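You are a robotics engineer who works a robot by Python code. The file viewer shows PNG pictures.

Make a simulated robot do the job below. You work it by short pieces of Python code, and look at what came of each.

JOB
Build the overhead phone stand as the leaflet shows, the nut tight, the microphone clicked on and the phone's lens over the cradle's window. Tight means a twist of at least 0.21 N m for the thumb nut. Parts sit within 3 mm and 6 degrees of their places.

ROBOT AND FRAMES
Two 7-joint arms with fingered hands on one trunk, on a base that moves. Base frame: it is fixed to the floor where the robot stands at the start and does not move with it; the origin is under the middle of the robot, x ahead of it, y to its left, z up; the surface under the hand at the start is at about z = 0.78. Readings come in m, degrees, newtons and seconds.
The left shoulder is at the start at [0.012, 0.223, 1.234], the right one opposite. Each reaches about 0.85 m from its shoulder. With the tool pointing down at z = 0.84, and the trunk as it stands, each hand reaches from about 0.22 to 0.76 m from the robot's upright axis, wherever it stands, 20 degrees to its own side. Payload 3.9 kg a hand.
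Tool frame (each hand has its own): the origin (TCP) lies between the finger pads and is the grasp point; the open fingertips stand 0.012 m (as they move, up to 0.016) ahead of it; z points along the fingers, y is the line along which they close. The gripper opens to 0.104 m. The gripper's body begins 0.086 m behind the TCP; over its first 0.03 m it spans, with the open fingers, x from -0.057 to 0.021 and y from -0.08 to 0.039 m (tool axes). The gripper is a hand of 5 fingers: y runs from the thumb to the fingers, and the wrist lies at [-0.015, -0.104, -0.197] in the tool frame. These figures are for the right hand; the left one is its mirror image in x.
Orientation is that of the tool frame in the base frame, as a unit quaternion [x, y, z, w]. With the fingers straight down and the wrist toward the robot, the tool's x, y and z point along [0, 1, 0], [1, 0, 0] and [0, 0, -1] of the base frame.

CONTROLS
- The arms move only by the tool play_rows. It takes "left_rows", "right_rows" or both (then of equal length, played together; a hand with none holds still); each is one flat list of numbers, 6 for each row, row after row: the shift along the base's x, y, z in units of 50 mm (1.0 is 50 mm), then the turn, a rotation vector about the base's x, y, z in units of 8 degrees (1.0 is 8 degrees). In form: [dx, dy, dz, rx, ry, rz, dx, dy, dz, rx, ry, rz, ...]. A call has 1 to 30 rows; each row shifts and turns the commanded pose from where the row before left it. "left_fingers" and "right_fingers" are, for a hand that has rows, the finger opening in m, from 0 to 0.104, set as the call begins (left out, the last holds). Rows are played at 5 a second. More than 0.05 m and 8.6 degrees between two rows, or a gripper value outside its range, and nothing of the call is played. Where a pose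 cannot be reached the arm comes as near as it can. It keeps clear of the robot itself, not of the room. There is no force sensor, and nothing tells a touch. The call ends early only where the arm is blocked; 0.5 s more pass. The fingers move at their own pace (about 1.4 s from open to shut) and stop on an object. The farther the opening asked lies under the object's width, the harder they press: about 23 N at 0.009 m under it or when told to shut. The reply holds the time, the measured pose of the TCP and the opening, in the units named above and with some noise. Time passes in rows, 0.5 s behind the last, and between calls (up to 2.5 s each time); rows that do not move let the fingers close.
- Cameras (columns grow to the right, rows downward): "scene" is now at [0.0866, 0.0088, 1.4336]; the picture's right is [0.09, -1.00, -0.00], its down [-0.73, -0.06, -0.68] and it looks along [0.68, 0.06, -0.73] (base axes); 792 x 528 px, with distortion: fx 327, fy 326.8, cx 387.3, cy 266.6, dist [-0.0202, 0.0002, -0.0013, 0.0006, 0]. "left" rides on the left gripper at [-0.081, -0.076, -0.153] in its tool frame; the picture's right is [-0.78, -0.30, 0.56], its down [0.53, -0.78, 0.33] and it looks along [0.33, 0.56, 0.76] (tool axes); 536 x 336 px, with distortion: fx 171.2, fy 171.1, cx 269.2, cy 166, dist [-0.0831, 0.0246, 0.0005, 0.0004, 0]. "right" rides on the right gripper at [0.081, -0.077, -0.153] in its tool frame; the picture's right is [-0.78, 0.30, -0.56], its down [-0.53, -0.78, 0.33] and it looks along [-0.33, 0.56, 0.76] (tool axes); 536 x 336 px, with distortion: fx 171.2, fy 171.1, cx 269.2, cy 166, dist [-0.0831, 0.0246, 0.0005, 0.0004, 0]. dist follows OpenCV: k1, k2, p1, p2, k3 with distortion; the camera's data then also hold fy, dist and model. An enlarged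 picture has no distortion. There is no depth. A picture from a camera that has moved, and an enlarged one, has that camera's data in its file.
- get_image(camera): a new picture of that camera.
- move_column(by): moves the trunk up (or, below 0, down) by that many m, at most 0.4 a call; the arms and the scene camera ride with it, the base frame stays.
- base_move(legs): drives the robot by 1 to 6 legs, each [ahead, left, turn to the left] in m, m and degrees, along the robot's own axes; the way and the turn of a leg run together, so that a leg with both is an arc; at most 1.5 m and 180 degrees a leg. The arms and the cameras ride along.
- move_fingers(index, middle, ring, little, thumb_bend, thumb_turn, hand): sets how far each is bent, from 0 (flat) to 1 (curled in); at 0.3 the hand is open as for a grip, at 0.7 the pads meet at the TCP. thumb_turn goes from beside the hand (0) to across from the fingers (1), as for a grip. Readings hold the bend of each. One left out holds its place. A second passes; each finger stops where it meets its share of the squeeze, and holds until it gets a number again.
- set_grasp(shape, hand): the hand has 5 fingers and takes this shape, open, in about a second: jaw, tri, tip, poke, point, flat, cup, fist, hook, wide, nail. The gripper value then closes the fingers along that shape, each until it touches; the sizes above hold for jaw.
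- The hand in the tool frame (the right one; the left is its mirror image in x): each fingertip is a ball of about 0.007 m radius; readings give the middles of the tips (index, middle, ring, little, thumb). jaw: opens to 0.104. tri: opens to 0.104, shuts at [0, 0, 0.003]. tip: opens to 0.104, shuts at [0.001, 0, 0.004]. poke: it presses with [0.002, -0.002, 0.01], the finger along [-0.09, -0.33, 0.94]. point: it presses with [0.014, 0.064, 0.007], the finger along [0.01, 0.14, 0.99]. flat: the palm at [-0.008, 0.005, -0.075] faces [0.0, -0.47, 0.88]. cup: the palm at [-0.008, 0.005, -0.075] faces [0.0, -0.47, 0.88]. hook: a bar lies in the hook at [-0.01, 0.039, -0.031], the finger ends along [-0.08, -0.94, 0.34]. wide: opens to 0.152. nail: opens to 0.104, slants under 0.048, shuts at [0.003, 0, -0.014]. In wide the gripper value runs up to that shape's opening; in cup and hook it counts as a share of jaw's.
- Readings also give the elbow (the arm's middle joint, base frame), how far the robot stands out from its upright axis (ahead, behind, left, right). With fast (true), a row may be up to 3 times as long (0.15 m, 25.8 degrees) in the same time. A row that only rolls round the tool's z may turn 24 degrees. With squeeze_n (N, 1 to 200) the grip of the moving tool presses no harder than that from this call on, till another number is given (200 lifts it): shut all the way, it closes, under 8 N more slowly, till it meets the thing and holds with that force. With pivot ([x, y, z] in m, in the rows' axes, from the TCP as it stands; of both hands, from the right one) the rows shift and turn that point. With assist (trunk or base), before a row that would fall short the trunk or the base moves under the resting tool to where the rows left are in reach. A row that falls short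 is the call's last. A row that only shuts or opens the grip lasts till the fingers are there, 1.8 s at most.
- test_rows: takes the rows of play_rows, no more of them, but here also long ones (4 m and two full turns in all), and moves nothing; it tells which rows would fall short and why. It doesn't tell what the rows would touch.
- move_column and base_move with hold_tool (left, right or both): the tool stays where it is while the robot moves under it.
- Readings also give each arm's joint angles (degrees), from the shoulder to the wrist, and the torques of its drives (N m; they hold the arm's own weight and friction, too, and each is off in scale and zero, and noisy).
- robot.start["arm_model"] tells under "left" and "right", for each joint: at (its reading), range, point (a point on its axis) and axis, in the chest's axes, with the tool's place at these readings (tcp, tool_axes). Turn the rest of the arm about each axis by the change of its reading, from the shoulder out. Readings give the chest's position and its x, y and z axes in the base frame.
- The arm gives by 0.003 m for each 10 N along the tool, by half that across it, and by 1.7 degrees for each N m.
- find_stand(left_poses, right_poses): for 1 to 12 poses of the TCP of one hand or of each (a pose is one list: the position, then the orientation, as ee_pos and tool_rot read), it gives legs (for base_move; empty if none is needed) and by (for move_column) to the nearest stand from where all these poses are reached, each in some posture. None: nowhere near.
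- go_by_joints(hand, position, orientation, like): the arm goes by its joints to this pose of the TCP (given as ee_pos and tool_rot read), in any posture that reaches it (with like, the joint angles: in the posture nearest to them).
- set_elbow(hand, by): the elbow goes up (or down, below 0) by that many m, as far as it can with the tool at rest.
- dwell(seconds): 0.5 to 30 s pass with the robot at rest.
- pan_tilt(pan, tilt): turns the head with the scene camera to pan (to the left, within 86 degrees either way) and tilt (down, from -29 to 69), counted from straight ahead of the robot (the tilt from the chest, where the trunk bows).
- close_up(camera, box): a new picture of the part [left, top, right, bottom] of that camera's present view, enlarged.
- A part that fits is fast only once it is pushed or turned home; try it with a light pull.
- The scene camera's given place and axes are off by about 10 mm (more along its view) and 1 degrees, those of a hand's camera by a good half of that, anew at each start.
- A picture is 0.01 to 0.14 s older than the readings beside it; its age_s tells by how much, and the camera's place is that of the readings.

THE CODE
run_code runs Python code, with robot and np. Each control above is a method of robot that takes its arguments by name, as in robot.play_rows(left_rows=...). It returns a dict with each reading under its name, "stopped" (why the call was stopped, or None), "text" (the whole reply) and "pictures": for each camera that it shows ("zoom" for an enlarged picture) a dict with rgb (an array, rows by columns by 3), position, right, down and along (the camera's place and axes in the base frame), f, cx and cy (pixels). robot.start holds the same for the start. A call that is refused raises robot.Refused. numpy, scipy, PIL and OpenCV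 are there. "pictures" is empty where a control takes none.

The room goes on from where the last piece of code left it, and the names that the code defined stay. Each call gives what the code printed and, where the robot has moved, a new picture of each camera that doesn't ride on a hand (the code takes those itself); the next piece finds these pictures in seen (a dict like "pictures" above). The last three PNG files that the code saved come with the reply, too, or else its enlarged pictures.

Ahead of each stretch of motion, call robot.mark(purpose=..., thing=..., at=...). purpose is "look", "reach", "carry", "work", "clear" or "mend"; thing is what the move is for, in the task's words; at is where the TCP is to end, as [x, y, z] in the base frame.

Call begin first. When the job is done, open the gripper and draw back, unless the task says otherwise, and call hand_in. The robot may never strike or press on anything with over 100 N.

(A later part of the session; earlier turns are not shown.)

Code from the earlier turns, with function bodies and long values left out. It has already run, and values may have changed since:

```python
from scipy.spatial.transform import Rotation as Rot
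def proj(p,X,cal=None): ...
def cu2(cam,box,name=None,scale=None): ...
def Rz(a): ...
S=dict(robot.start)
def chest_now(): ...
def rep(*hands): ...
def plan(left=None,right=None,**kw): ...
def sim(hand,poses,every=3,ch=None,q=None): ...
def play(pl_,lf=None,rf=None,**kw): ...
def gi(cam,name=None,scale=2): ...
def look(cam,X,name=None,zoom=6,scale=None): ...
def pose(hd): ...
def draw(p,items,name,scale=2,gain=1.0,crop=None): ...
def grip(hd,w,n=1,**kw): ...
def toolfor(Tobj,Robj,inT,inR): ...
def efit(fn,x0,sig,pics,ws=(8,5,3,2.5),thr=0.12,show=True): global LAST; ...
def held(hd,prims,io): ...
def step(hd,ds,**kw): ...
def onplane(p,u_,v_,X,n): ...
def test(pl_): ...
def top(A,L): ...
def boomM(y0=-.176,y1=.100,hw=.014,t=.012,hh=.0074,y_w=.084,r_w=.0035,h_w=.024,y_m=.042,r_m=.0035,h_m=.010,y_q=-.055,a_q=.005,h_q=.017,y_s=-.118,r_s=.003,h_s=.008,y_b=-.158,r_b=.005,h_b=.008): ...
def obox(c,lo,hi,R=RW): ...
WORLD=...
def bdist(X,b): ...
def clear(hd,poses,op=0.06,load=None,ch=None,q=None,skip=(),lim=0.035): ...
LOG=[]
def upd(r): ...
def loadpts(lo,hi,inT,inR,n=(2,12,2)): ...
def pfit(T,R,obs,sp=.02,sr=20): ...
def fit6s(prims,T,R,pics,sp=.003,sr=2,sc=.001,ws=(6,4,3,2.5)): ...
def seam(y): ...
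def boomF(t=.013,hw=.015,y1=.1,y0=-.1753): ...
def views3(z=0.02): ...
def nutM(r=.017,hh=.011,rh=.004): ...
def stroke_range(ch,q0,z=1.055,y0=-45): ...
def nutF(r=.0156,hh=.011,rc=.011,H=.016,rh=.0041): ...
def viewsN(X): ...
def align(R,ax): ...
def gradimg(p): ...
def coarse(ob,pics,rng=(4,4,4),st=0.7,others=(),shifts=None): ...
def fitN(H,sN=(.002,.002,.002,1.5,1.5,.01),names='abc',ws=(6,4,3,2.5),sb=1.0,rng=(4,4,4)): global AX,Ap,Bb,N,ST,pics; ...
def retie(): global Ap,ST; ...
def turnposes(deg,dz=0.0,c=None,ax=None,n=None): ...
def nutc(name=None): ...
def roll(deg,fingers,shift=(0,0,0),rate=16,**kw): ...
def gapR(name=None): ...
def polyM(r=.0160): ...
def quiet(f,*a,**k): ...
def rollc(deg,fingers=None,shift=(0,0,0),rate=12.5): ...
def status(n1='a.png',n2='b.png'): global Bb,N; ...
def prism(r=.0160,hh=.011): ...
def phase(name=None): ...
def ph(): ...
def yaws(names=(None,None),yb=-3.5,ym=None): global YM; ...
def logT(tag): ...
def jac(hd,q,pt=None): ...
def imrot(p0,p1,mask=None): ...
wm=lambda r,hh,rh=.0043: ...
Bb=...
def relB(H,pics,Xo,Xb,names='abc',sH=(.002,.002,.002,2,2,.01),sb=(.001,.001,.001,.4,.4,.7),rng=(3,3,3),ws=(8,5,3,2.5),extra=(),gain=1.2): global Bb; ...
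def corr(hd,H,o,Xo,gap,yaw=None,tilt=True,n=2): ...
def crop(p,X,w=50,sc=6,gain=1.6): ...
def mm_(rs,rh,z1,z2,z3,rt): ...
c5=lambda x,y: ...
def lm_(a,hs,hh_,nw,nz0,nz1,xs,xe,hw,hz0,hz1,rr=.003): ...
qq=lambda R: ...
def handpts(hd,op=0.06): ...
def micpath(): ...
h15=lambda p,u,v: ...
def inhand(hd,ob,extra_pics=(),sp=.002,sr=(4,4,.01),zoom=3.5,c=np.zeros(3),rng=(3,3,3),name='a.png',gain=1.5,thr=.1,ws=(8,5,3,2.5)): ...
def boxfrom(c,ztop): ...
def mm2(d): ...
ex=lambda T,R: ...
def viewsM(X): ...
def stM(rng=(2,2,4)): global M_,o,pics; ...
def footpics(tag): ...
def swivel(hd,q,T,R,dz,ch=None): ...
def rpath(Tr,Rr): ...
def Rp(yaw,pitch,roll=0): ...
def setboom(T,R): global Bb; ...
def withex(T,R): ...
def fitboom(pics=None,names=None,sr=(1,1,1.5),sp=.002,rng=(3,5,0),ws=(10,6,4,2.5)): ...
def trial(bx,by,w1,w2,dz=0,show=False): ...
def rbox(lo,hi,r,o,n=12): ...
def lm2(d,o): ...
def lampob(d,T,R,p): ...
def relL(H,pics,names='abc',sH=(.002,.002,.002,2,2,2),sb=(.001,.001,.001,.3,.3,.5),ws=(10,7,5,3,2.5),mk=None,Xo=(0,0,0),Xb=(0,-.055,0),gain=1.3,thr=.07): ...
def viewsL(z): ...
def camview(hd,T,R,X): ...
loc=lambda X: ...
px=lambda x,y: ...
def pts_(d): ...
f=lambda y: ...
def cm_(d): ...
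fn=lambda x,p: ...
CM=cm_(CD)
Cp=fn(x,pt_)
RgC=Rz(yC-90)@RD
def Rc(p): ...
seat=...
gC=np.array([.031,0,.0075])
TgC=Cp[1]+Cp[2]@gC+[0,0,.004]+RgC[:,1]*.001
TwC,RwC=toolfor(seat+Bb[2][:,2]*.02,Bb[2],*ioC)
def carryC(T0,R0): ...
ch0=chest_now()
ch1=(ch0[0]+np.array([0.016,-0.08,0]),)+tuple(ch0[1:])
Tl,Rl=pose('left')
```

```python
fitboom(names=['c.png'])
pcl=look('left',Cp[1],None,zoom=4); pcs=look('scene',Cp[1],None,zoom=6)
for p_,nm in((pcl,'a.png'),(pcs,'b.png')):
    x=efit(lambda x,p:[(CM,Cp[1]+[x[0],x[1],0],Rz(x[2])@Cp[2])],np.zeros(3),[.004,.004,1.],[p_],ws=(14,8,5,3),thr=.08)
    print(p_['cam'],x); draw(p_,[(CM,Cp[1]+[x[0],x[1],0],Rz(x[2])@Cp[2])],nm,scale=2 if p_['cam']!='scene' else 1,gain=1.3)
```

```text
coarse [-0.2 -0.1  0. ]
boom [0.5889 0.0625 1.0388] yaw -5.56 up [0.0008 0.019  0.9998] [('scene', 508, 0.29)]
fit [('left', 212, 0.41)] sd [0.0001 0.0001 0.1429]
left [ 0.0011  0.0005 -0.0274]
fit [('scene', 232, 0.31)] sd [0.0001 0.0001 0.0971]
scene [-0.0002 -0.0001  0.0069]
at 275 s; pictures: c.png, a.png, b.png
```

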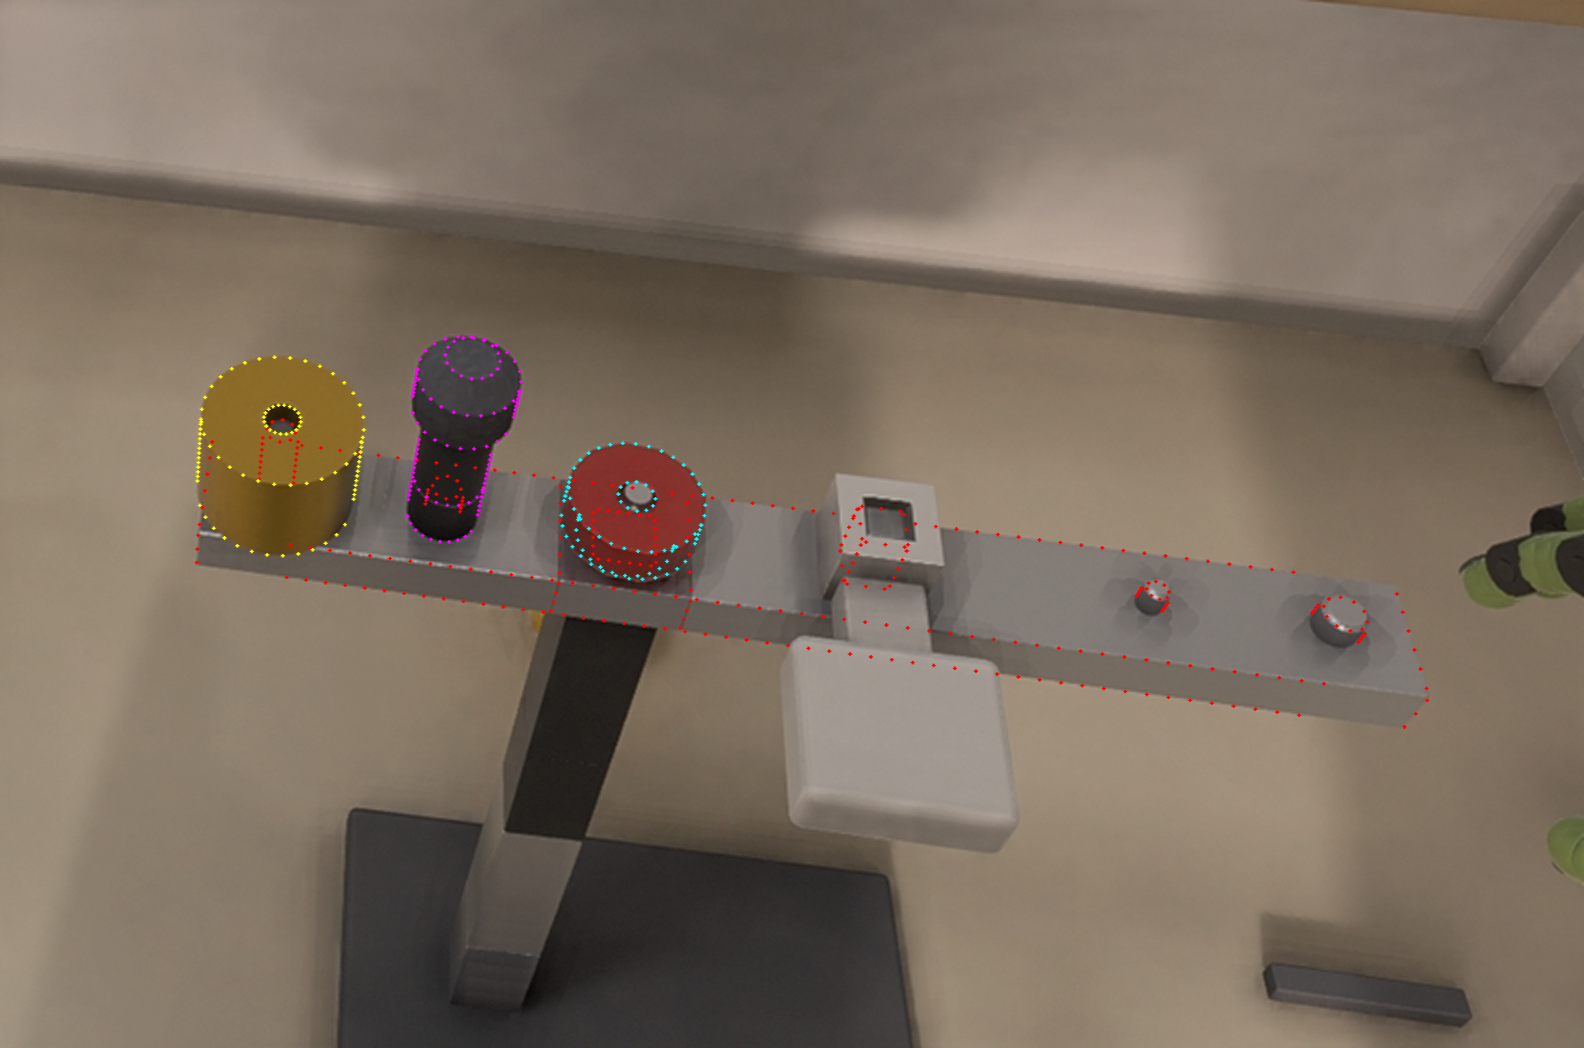

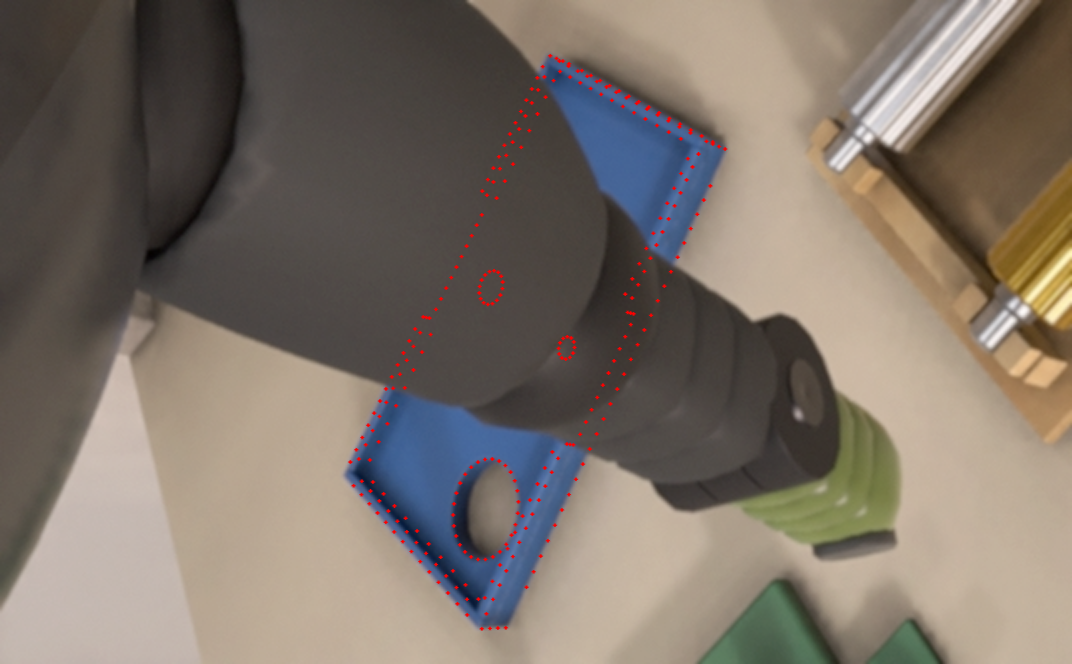

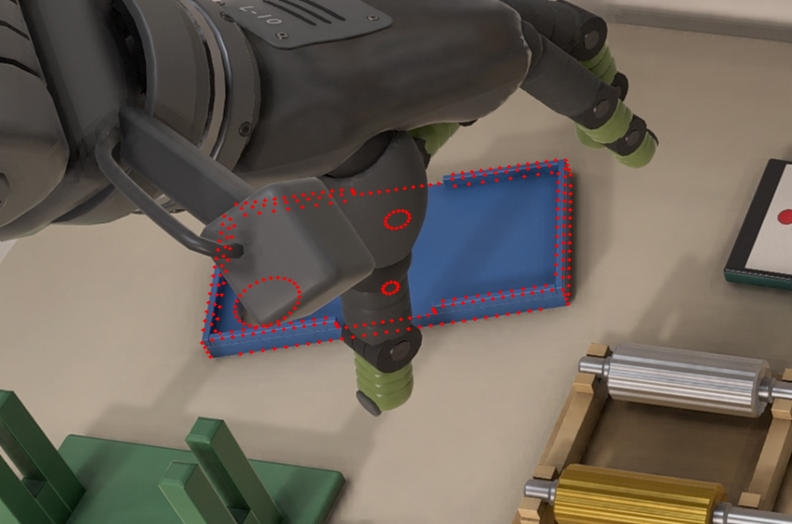

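```python
pl_=plan(left=[(TgC+[-.02,-.04,.06],Rp(8,2)),(TgC+[0,0,.022],RgC)])
print(len(pl_['left'])); qh=clear('left',pl_['left'],op=.096); test(pl_)
sim('left',pl_['left'],every=2)
print(S['left_tips'] if 'left_tips' in S else [k for k in S])
```

```text
9
left 9 rows; end q [  75.   50. -109.   67.   55.  -32.   61.] elbow [0.44 0.63 1.17] ikerr 0.0 | {'green/thumbtip': (0.032, 4), 'cradle/tip': (0.016, 8), 'table/tip': (0.02, 8), 'table/thumbtip': (0.021, 8), 'cradle/dip': (0.03, 8), 'cradle/thumbtip': (0.016, 8), 'table/dip': (0.034, 8)}
in reach
0 [0.686 0.431 0.956] [  92.   68. -110.  114.   54.  -36.   42.] err 0.0 elbow [0.37 0.69 1.23] wrist [0.58 0.49 1.14]
2 [0.726 0.474 0.919] [  87.   64. -109.  103.   50.  -36.   51.] err 0.0 elbow [0.39 0.68 1.22] wrist [0.61 0.51 1.11]
4 [0.759 0.517 0.88 ] [  82.   59. -109.   91.   48.  -36.   59.] err 0.0 elbow [0.41 0.67 1.2 ] wrist [0.64 0.53 1.07]
6 [0.787 0.562 0.839] [  78.   54. -108.   77.   50.  -34.   63.] err 0.0 elbow [0.43 0.65 1.18] wrist [0.68 0.56 1.03]
8 [0.799 0.587 0.814] [  75.   50. -109.   67.   55.  -32.   61.] err 0.0 elbow [0.44 0.63 1.17] wrist [0.69 0.57 1.01]
['stopped', 'text', 'time_s', 'left_ee_pos', 'left_tool_rot', 'left_opening', 'left_shape', 'left_bend', 'left_fingertips', 'left_joint angles', 'left_joint torques', 'left_elbow', 'right_ee_pos', 'right_tool_rot', 'right_opening', 'right_shape', 'right_bend', 'right_fingertips', 'right_joint angles', 'right_joint torques', 'right_elbow', 'trunk travel left (down, up)', 'robot x, y, heading', 'stands out', 'chest position', 'chest axes', 'head pan, tilt', 'pictures', 'arm_model', "left joints allow a turn about the tool's z of", "right joints allow a turn about the tool's z of"]
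at 275 s; pictures: scene
```

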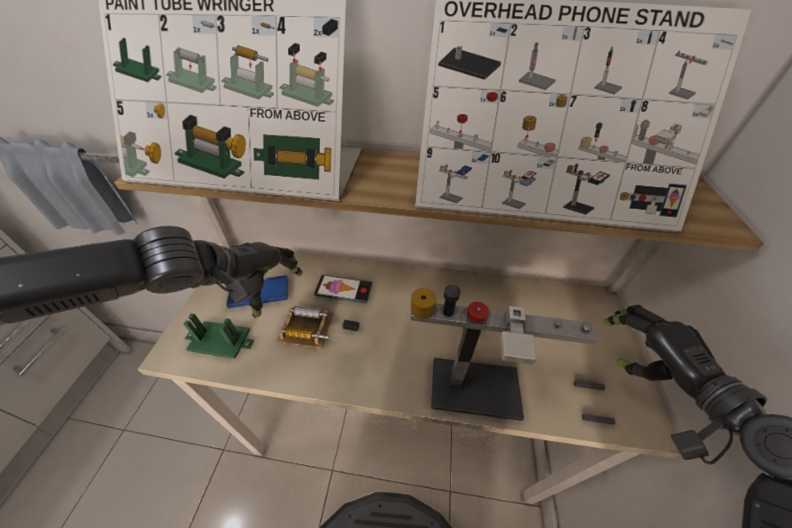

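```python
robot.mark(purpose='reach',thing='cradle',at=[float(v) for v in TgC])
play(pl_,lf=0.096); rep('left'); print(S['left_fingertips'])
pcl=look('left',Cp[1]+Cp[2]@gC,None,zoom=2.2); pcs=look('scene',Cp[1],None,zoom=6)
for p_,nm in((pcl,'a.png'),(pcs,'b.png')):
    x=efit(lambda x,p:[(CM,Cp[1]+[x[0],x[1],x[3]],Rz(x[2])@Cp[2])],np.zeros(4),[.004,.004,1.,.001 if p_['cam']=='left' else 1e-5],[p_],ws=(14,8,5,3),thr=.08)
    print(p_['cam'],x); draw(p_,[(CM,Cp[1]+[x[0],x[1],x[3]],Rz(x[2])@Cp[2])],nm,scale=2 if p_['cam']!='scene' else 1,gain=1.3)
```

```text
left [0.7987 0.5879 0.8147] y [ 0.964  0.267 -0.003] z [-0.001 -0.005 -1.   ] open 0.0964 q [74.7, 50.7, -107.1, 67.5, 54.5, -32.7, 60.6] elb [0.439, 0.6364, 1.1665]
t 277.1 stopped None base [0.2131, 0.1737, -0.2] out [0.654, 0.336, 0.535, 0.502]
[[-0.0094, 0.0554, 0.004], [0.0087, 0.0555, 0.0044], [0.025, -0.0074, -0.0565], [0.0376, -0.0079, -0.0618], [0.0001, -0.0562, 0.0031]]
fit [('left', 260, 0.45)] sd [0.0001 0.0001 0.097  0.0002]
left [ 0.0007 -0.0025 -0.0035  0.0007]
fit [('scene', 286, 0.35)] sd [0.0001 0.0001 0.0947 0.    ]
scene [-0.0003 -0.0001 -0.0148 -0.    ]
at 277 s; pictures: scene, a.png, b.png
```

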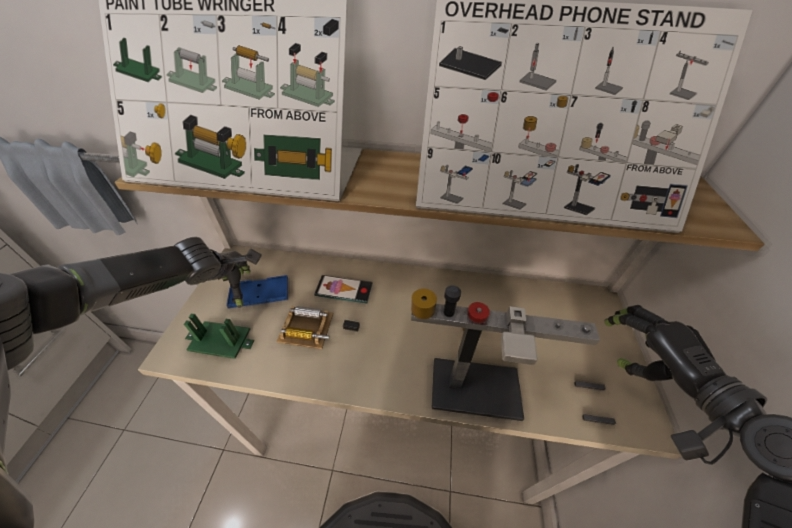

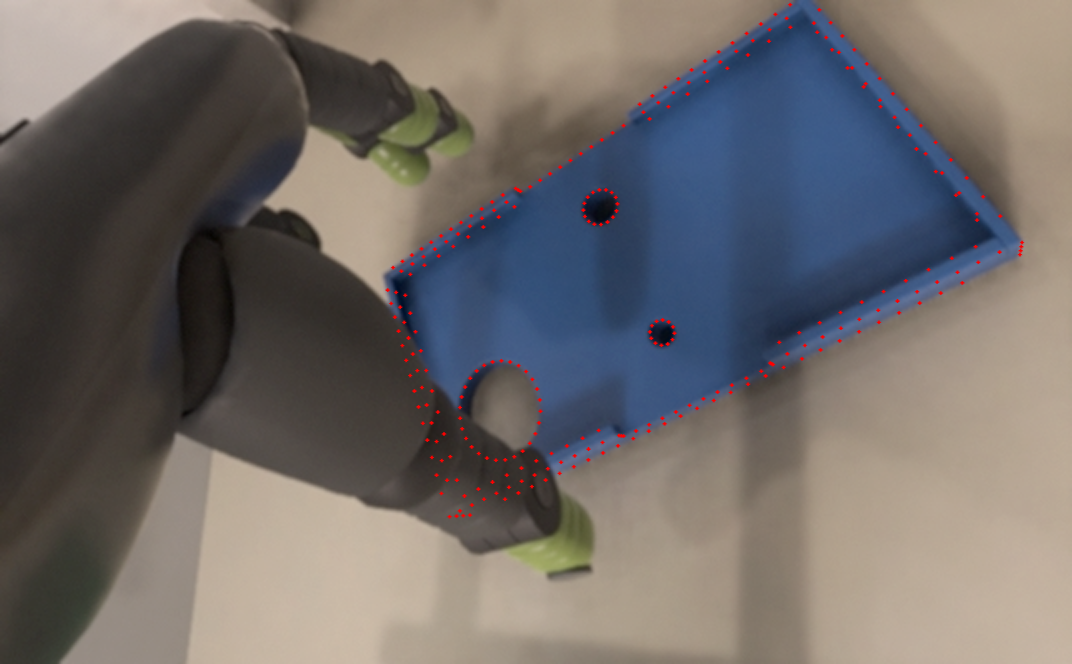

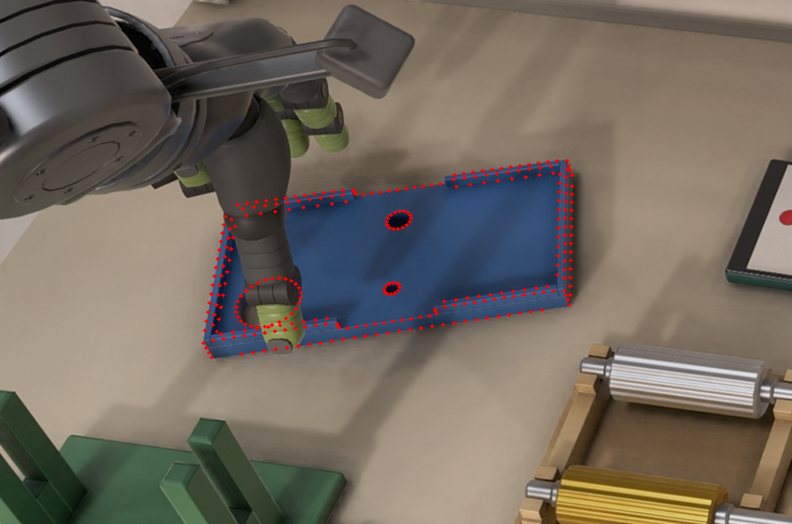

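```python
seen_={}
for L_ in LOG:
    for hd in('left','right'):
        if L_.get(hd+'_shape') in('tri',) and hd+'_fingertips' in L_:
            seen_.setdefault((hd,round(L_[hd+'_opening'],3)),L_[hd+'_fingertips'])
for k in sorted(seen_): 
    f=np.array(seen_[k])*1000; print(k,f[0],f[1],f[4])
```

```text
('left', 0.0) [-7.5 -0.5  0.4] [8.3 7.9 5.1] [ 5.7  1.8 -1. ]
('left', 0.011) [-7.   9.6  1.8] [7.7 8.  0.9] [10.4  4.6 -4.9]
('left', 0.012) [-8.5 12.4  4.1] [ 7.6 13.1  4.9] [  1.  -16.9   3. ]
('left', 0.014) [-9.4 13.6  4.1] [ 7.6 13.1  4.9] [  0.2 -18.6   3.3]
('left', 0.019) [-9.  17.6  4.4] [ 8.9 16.4  4.5] [  0.8 -20.5   2.2]
('left', 0.02) [-9.1 16.6  4.1] [ 9.2 18.   2.6] [  0.3 -20.6   2.5]
('left', 0.021) [-8.9 17.6  4.3] [ 9.1 18.4  2.5] [  1.2 -19.8   2.7]
('left', 0.022) [-9.7 16.9  3. ] [ 8.1 18.6  4.2] [  0.  -20.1   3.1]
('left', 0.023) [-8.4 18.   3.4] [10.5 18.9  3.5] [ -0.5 -18.7   3.7]
('left', 0.024) [-8.9 19.   4.7] [ 9.5 18.2  3.5] [ -1.2 -20.4   2.5]
('left', 0.025) [-9.5 17.2  3.6] [ 9.2 19.4  4.2] [  0.1 -22.8   2.9]
('left', 0.026) [-9.3 19.8  4.4] [ 9.1 20.   4.3] [  0.2 -24.4   3.1]
('left', 0.028) [-9.5 20.6  4.2] [ 8.7 20.7  2.7] [ -0.8 -19.    1.8]
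('left', 0.04) [-8.  27.3  4.3] [ 9.1 26.4  4.2] [ -0.3 -29.1   2.9]
('left', 0.041) [-8.5 26.9  4.2] [ 8.8 27.5  3.7] [  0.1 -28.9   3.4]
('left', 0.042) [-8.5 28.7  2.1] [ 9.8 27.8  3.6] [  0.7 -28.    3.7]
('left', 0.043) [-9.  29.4  5. ] [ 8.7 29.8  4.2] [ -0.2 -29.7   2.9]
('left', 0.044) [-9.1 29.3  4.1] [ 8.  28.9  3.9] [ -0.1 -29.9   2.8]
('left', 0.046) [-8.1 30.1  4.3] [ 8.  29.9  3.5] [  0.5 -30.8   3.2]
('left', 0.051) [-9.  31.8  3.7] [ 8.6 30.8  3.4] [ -0.6 -32.7   3.4]
('left', 0.052) [-8.6 33.4  3.9] [ 7.8 32.4  4.2] [  0.5 -34.5   2.6]
('left', 0.058) [-9.  37.2  4.4] [ 8.2 37.   4.5] [ -0.3 -37.3   2.8]
('left', 0.096) [-9.4 55.4  4. ] [ 8.7 55.5  4.4] [  0.1 -56.2   3.1]
('left', 0.102) [-9.1 57.9  3.3] [ 9.1 59.6  4.2] [ -0.2 -60.    2.9]
('right', 0.012) [ 8.1 10.6  3.8] [-8.4 11.2  4.3] [ -1.1 -19.4   2.8]
('right', 0.013) [ 8.7 12.4  4.8] [-9.6 12.4  5.4] [ -1.2 -18.5   3.1]
('right', 0.014) [ 7.6 12.5  4.4] [-7.8 13.1  4.6] [ -1.2 -18.5   3.1]
('right', 0.015) [ 8.1 12.6  3.9] [-8.8 13.1  3.4] [  0.5 -18.9   3.2]
('right', 0.016) [ 8.4 13.3  3.7] [-8.8 13.1  3.4] [ -0.5 -19.8   3.3]
('right', 0.021) [ 8.  17.4  3.3] [-9.7 17.5  3.3] [ -1.7 -20.9   3.2]
('right', 0.022) [ 8.  17.4  3.3] [-9.7 17.5  3.3] [  0.3 -21.1   3.2]
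('right', 0.023) [ 8.1 18.7  3.6] [-10.2  17.5   4.3] [  0.2 -21.2   3.1]
('right', 0.036) [ 7.9 24.3  4.2] [-8.3 25.2  4. ] [  0.2 -29.    3. ]
('right', 0.037) [ 8.3 25.3  3.4] [-8.3 25.2  4. ] [  0.5 -29.1   3.1]
('right', 0.039) [ 9.5 25.3  4.2] [-8.3 25.2  4. ] [  0.5 -29.1   3.1]
('right', 0.049) [ 8.6 31.5  3.9] [-7.4 32.   3.3] [  0.  -33.5   3.2]
('right', 0.052) [ 8.6 32.6  4.5] [-9.6 33.   4.6] [  0.  -34.1   3.6]
('right', 0.056) [ 8.9 35.   3.8] [-7.6 35.   4.3] [  0.4 -36.6   1.9]
('right', 0.059) [ 9.1 37.4  4.3] [-9.6 36.3  3.9] [  0.  -38.3   3.1]
at 277 s; pictures: none, as the robot has not moved
```

```python
step('left',[(0.4,-1.4,-12),(0,0,-7),(0,0,-2.4)]); rep('left'); tq0=S['left_joint torques']
grip('left',0.064); rep('left'); print(S['left_fingertips'],tq0,S['left_joint torques'])
Hc,ioC=inhand('left',(CM,Cp[1]+[0.0007,-0.0025,0.0007],Cp[2]),[('scene',6)],c=gC,sr=(2,2,2),zoom=2.2,rng=(3,3,0))
print(Hc[1],np.degrees(Rot.from_matrix(Hc[2]).as_rotvec()))
```

```text
left [0.799  0.587  0.7929] y [ 0.964  0.266 -0.004] z [-0.003 -0.004 -1.   ] open 0.0964 q [71.8, 48.6, -106.7, 64.0, 53.4, -30.6, 61.5] elb [0.4468, 0.6267, 1.1551]
t 278.1 stopped None base [0.2131, 0.1737, -0.2] out [0.655, 0.336, 0.527, 0.502]
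left [0.8011 0.5863 0.7934] y [ 0.964  0.267 -0.003] z [-0.001 -0.006 -1.   ] open 0.0703 q [71.9, 48.6, -106.6, 64.1, 53.4, -30.7, 61.5] elb [0.4468, 0.6267, 1.1551]
t 280.1 stopped None base [0.2131, 0.1737, -0.2] out [0.652, 0.336, 0.527, 0.502]
[[-0.0092, 0.0433, 0.0044], [0.0091, 0.0435, 0.0037], [0.0243, -0.0062, -0.0648], [0.0375, -0.0059, -0.0702], [0.0003, -0.0443, 0.0034]] [15.19, 2.95, 5.62, -0.37, -0.45, 0.49, -0.02] [16.07, 2.83, 6.02, -0.98, -0.27, 0.48, -0.09]
coarse [ 2.6 -0.2  0. ]
[('left', 215, 0.47), ('scene', 243, 0.61)] [-0.2  0.2  1.4] [ 0.37  0.86 -0.18] [-1.6 -1.  -0.2]
point in tool [-1.5 -0.6  2.8] up [ 0.0151 -0.0065  0.9999] up in tool [-0.0154  0.0102 -0.9998]
[0.8089 0.5548 0.7828] [  1.0517   0.2651 105.2952]
at 280 s; pictures: scene, a.png, b.png
```

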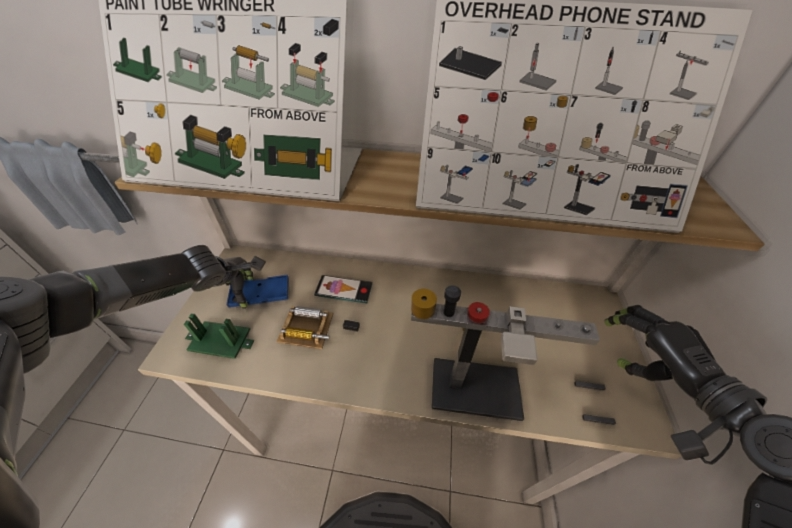

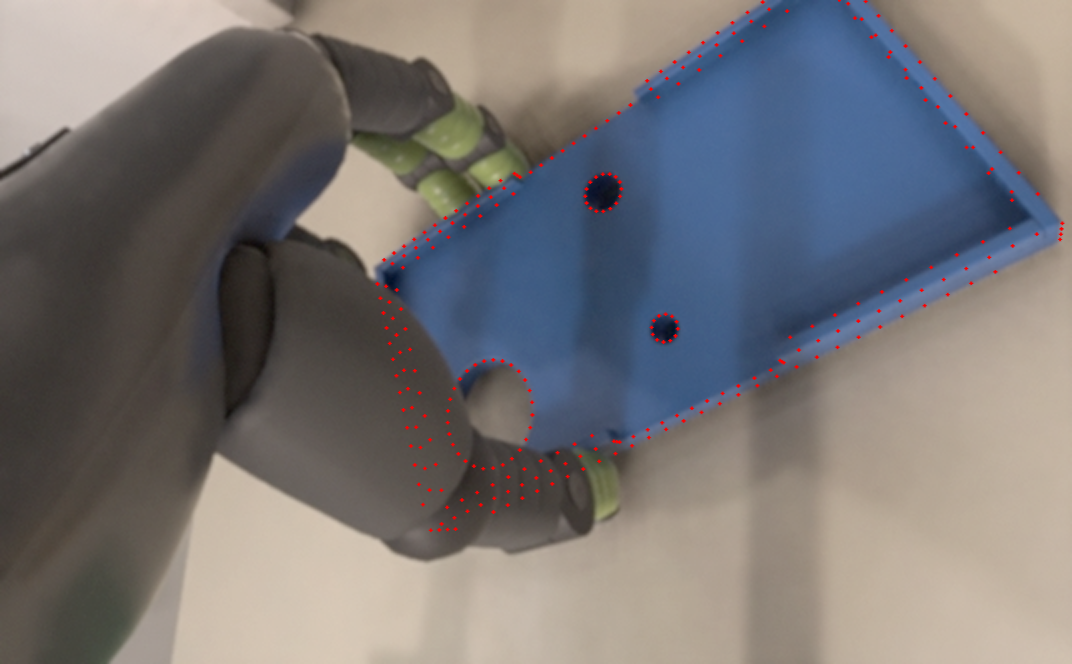

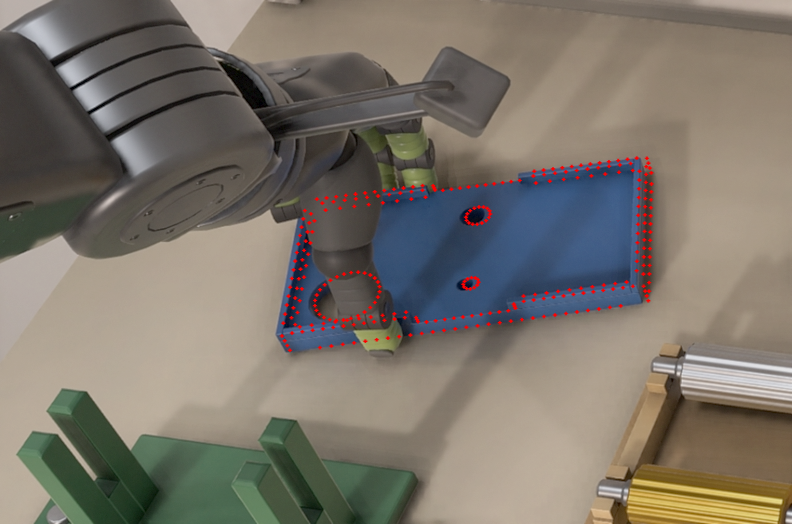

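```python
robot.mark(purpose='carry',thing='cradle',at=[float(v) for v in TwC])
step('left',[(0,0,5),(-1,-1,11),(-2,-1,18)]); rep('left'); print(S['left_fingertips'],S['left_joint torques'])
Hc=held('left',CM,ioC)
Hc,ioC=inhand('left',Hc,[('scene',6)],c=gC,sr=(4,4,2),zoom=2.0,rng=(3,3,3),ws=(20,12,8,5,3,2.5))
print(Hc[1],np.degrees(Rot.from_matrix(Hc[2]).as_rotvec()))
```

```text
left [0.7958 0.5837 0.8253] y [ 0.963  0.269 -0.002] z [-0.001 -0.004 -1.   ] open 0.0704 q [76.2, 51.8, -107.4, 70.5, 53.5, -34.6, 62.0] elb [0.4379, 0.6412, 1.1771]
t 281.3 stopped None base [0.2131, 0.1737, -0.2] out [0.648, 0.336, 0.54, 0.502]
[[-0.0092, 0.0433, 0.0044], [0.0091, 0.0435, 0.0037], [0.0258, -0.0044, -0.0651], [0.0369, -0.0057, -0.0705], [0.0003, -0.0443, 0.0034]] [15.59, 1.55, 6.22, -1.3, -0.27, 0.66, -0.11]
coarse [-0.2 -0.2 -2.3]
[('left', 223, 0.31), ('scene', 273, 0.42)] [0.4 0.3 1.7] [ 2.48  0.66 -0.22] [-0.8  1.6  1.2]
point in tool [-1.5 -0.4  3.4] up [ 0.0265 -0.0518  0.9983] up in tool [-0.0601  0.0095 -0.9981]
[0.8037 0.5526 0.8126] [  3.4774  -1.6571 105.1616]
at 281 s; pictures: scene, a.png, b.png
```

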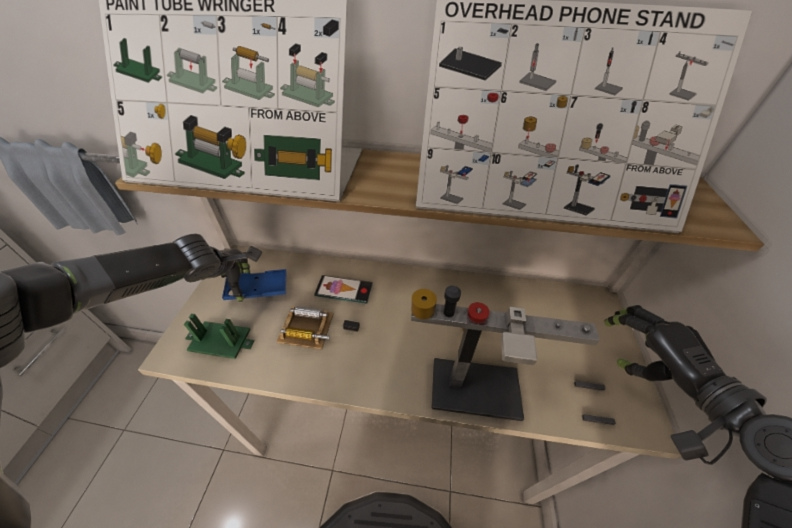

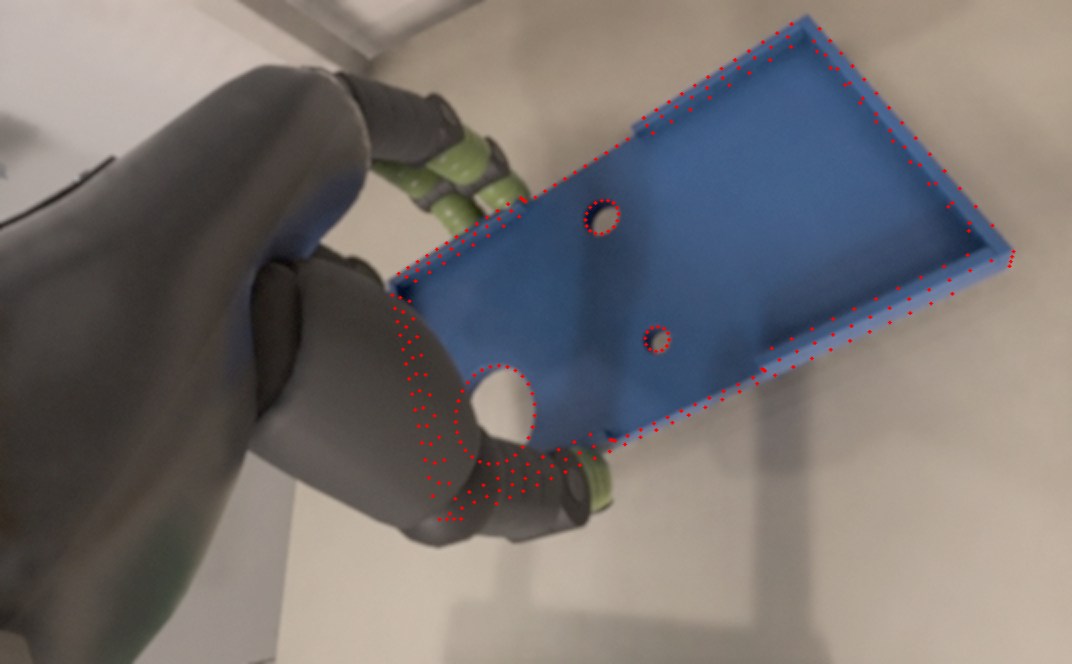

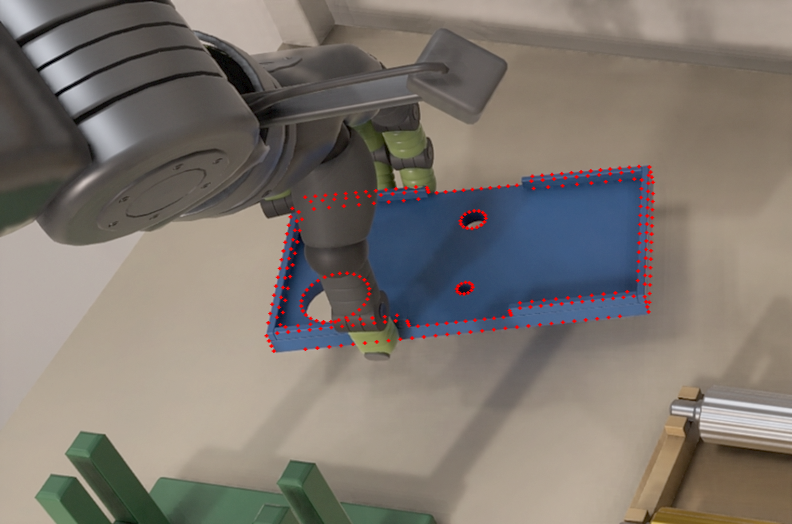

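```python
print(seat, Bb[1])
LCi=loadpts([-.075,-.039,0],[.075,.039,.012],*ioC,n=(7,4,2))
Ts=Bb[1]+Bb[2]@np.array([0,-.13825,0.018]); TwC,RwC=toolfor(Ts,Bb[2],*ioC); print(TwC,RwC)
T0,R0=pose('left')
wp=[(np.array([0.745,0.50,0.895]),Rp(5,0)),(np.array([0.63,0.33,1.035]),Rp(-35,0)),(np.array([0.585,0.19,1.14]),Rp(-70,0)),(np.array([0.59,0.04,1.14]),Rp(-88,0)),(TwC+[0,.012,.022],RwC),(TwC,RwC)]
pl_=plan(left=wp); print(len(pl_['left'])); qh=clear('left',pl_['left'],op=.075,load=LCi,skip=('cradle',)); test(pl_)
pr0=gi('right')
for g in(0.018,0.008,0):
    print(g,proj(pr0,np.array([Bb[1]+Bb[2]@np.array([a,-.13825+b,g]) for a in(-.075,0,.075) for b in(-.039,.039)])).round(0).tolist())
```

```text
[ 0.5768 -0.0752  1.0414] [0.5889 0.0625 1.0388]
[ 0.6081 -0.0781  1.0703] [[ 0.9941 -0.0899 -0.0615]
 [-0.0914 -0.9955 -0.023 ]
 [-0.0591  0.0285 -0.9978]]
26
left 26 rows; end q [ 93. -11. -89.  63. 111. -57. -25.] elbow [0.54 0.31 1.25] ikerr 0.0002 | {'tray/load': (0.012, 0), 'weight/load': (0.029, 12), 'micon/tip': (0.031, 17), 'micon/load': (0.032, 17), 'micon/thumbtip': (0.033, 19), 'lampon/thumbtip': (0.02, 25), 'lampon/load': (0.02, 24), 'boom/tip': (0.02, 25), 'boom/thumbtip': (0.023, 25), 'boom/load': (0.018, 25)}
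in reach
0.018 [[170.0, -126.0], [-816.0, -1388.0], [253.0, 43.0], [171.0, -18.0], [271.0, 77.0], [219.0, 38.0]]
0.008 [[157.0, -70.0], [-603.0, -927.0], [244.0, 56.0], [165.0, -4.0], [265.0, 85.0], [214.0, 46.0]]
0 [[147.0, -36.0], [-483.0, -683.0], [238.0, 65.0], [161.0, 6.0], [261.0, 91.0], [210.0, 52.0]]
at 281 s; pictures: scene
```

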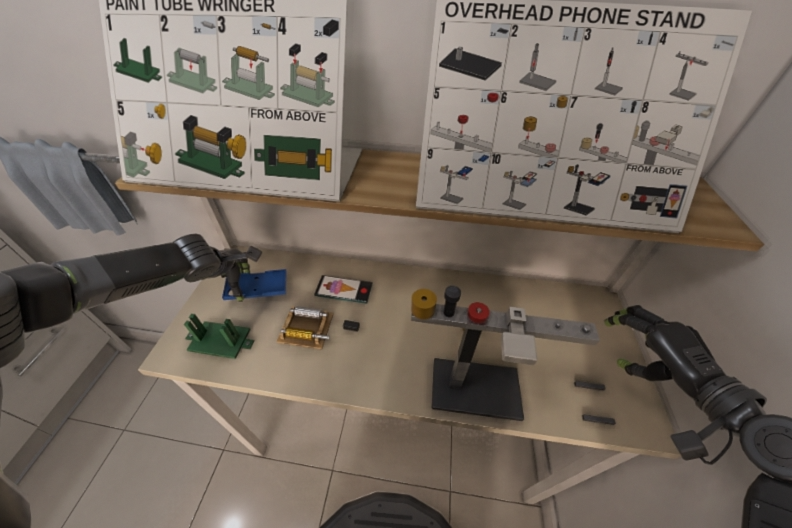

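```python
wp=[(T0+[-.014,-.014,.032],R0),(np.array([0.735,0.495,0.91]),Rp(4,0)),(np.array([0.625,0.335,1.04]),Rp(-35,0)),(np.array([0.585,0.19,1.142]),Rp(-70,0)),(np.array([0.59,0.04,1.142]),Rp(-88,0)),(TwC+[0,.008,.028],RwC),(TwC,RwC)]
pl_=plan(left=wp); print(len(pl_['left'])); qh=clear('left',pl_['left'],op=.075,load=LCi,skip=('cradle',))
if test(pl_):
    robot.mark(purpose='carry',thing='cradle',at=[float(v) for v in TwC-[0,0,.018]])
    play(pl_); rep('left'); print(S['left_fingertips'])
    Hc=held('left',CM,ioC)
    Hc,ioC=inhand('left',Hc,[('scene',5)],c=gC,sr=(3,3,2),zoom=2.0,rng=(2,2,2),ws=(14,8,5,3,2.5))
    print(Hc[1],np.degrees(Rot.from_matrix(Hc[2]).as_rotvec())); gi('right','c.png')
```

```text
26
left 26 rows; end q [ 93. -11. -88.  63. 111. -58. -25.] elbow [0.54 0.31 1.25] ikerr 0.0 | {'tray/load': (0.018, 0), 'weight/load': (0.034, 12), 'micon/tip': (0.033, 17), 'micon/load': (0.034, 17), 'lampon/load': (0.022, 25), 'boom/tip': (0.02, 25), 'boom/thumbtip': (0.023, 25), 'boom/load': (0.018, 25), 'lampon/thumbtip': (0.02, 25)}
in reach
left [ 0.6088 -0.0796  1.0744] y [-0.092 -0.995  0.029] z [-0.058 -0.023 -0.998] open 0.0703 q [93.3, -10.2, -87.3, 64.7, 109.0, -58.1, -23.5] elb [0.5454, 0.3165, 1.249]
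t 287.6 stopped None base [0.2131, 0.1737, -0.2] out [0.479, 0.337, 0.284, 0.503]
[[-0.0092, 0.0433, 0.0044], [0.0091, 0.0435, 0.0037], [0.0258, -0.0044, -0.0651], [0.0369, -0.0057, -0.0705], [0.0007, -0.0432, 0.0035]]
coarse [ 0.1  0.1 -1.3]
[('left', 208, 0.3), ('scene', 193, 0.47)] [ 0.1 -0.   1.5] [-0.33 -2.1   0.29] [-0.7 -1.1 -1.4]
point in tool [-1.4 -0.4  3.2] up [-0.0389  0.025   0.9989] up in tool [-0.097   0.0072 -0.9953]
[ 0.5767 -0.0764  1.0625] [-1.329  -2.2975 -5.3903]
at 288 s; pictures: scene, a.png, b.png, c.png
```

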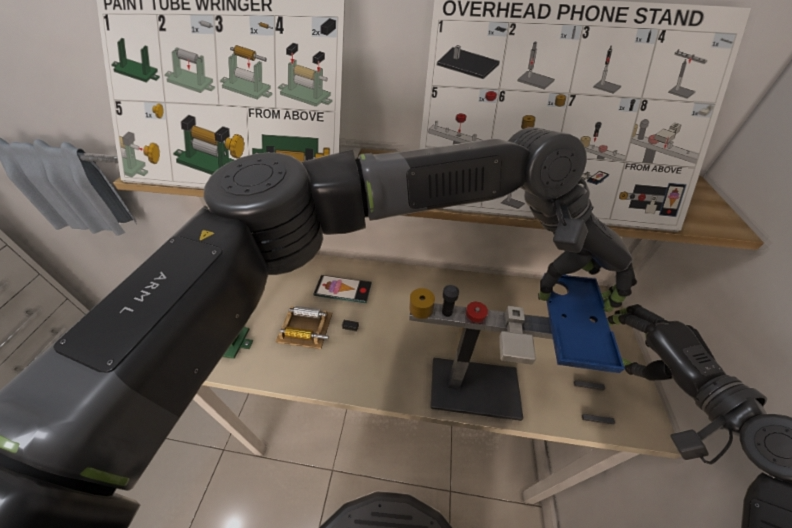

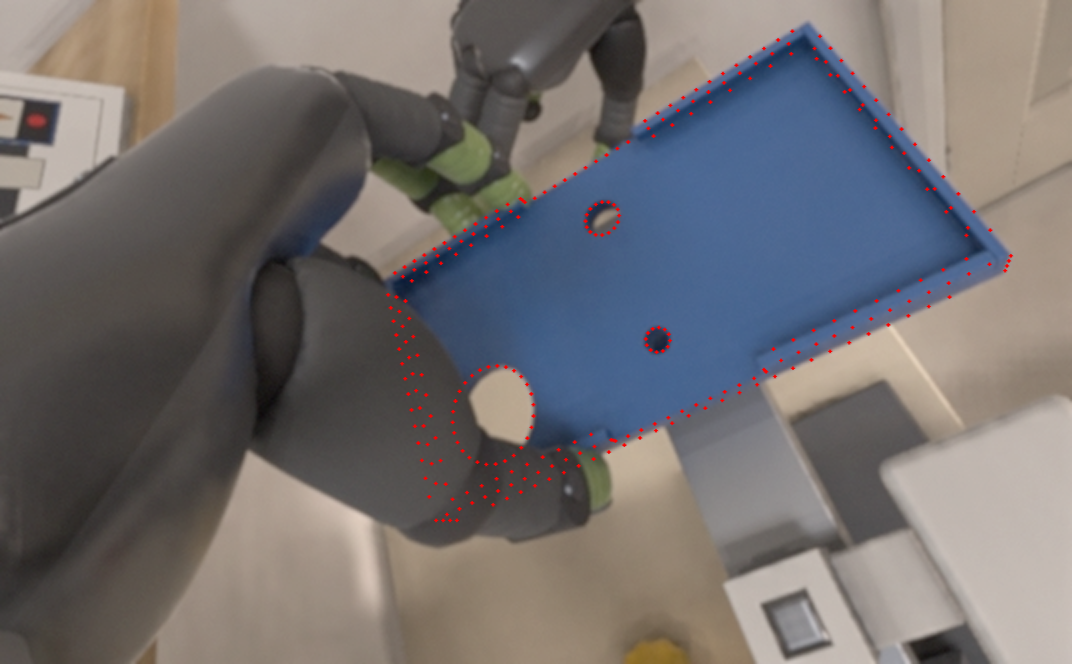

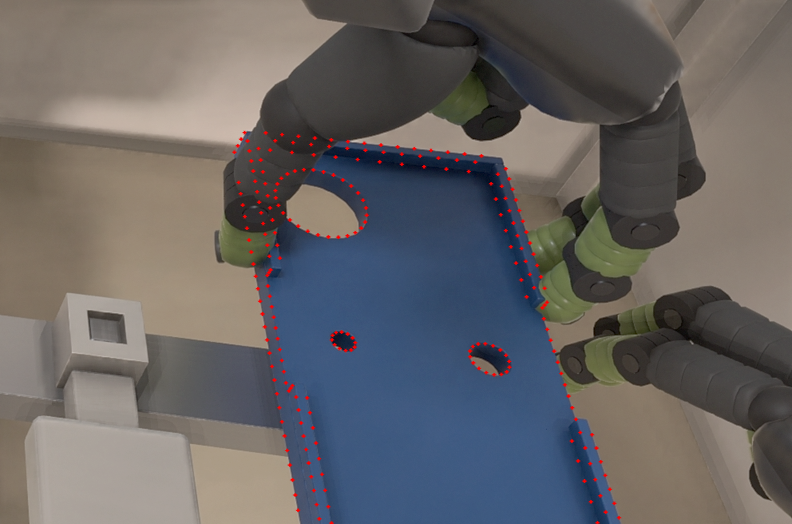

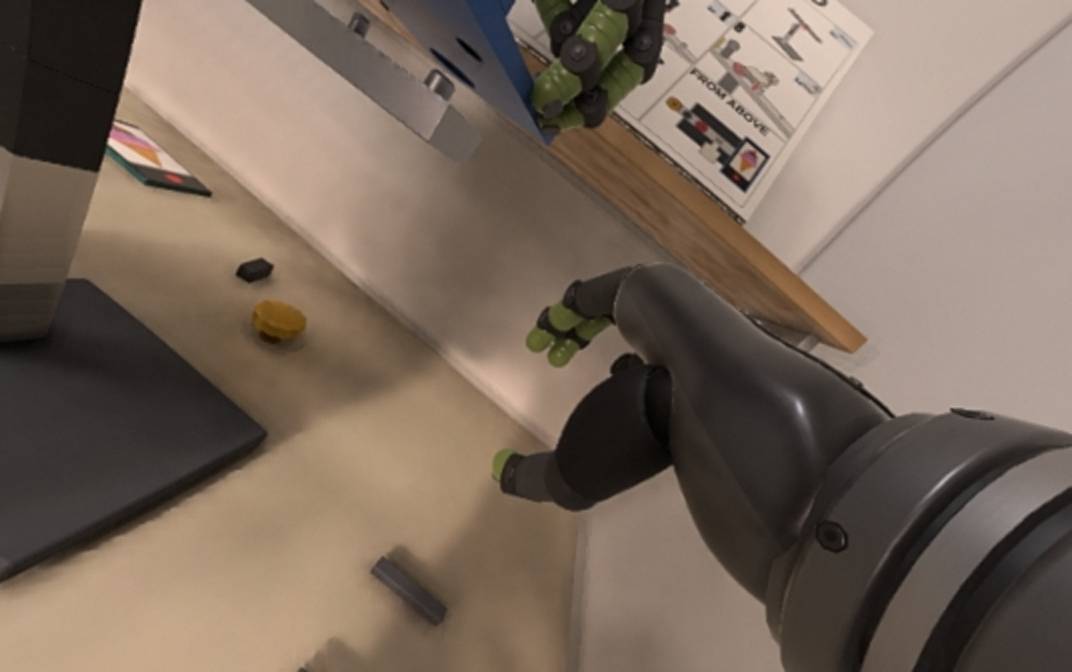

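```python
mkC=lambda T,R,p:(CM,T,R)
Xs=Bb[1]+Bb[2]@np.array([0,-.13825,0.005])
def picsC():
    return [look('scene',Bb[1]+Bb[2]@np.array([0,-.06,0.01]),None,zoom=3.1),look('left',Bb[1]+Bb[2]@np.array([0,-.105,0.01]),None,zoom=1.7),look('right',Xs,None,zoom=3.5)]
pcs3=picsC()
Hc,o=relL(Hc,pcs3,mk=mkC,Xo=(0,0,0),Xb=(0,-.13825,0),sH=(.002,.002,.002,1,1,1))
```

```text
[('scene', 726, 0.29), ('left', 285, 0.38), ('right', 164, 0.51)] shifts [[-0.1, -0.0, -0.2], [1.0, 0.7, 0.8], [0.5, 0.3, -0.6]]
boom [0.5892 0.0623 1.0387] [-1.23 -0.02 -5.68] | offset [ 0.54 -2.25 20.05] rot [-0.02 -2.02  0.12]
at 288 s; pictures: a.png, b.png, c.png
```

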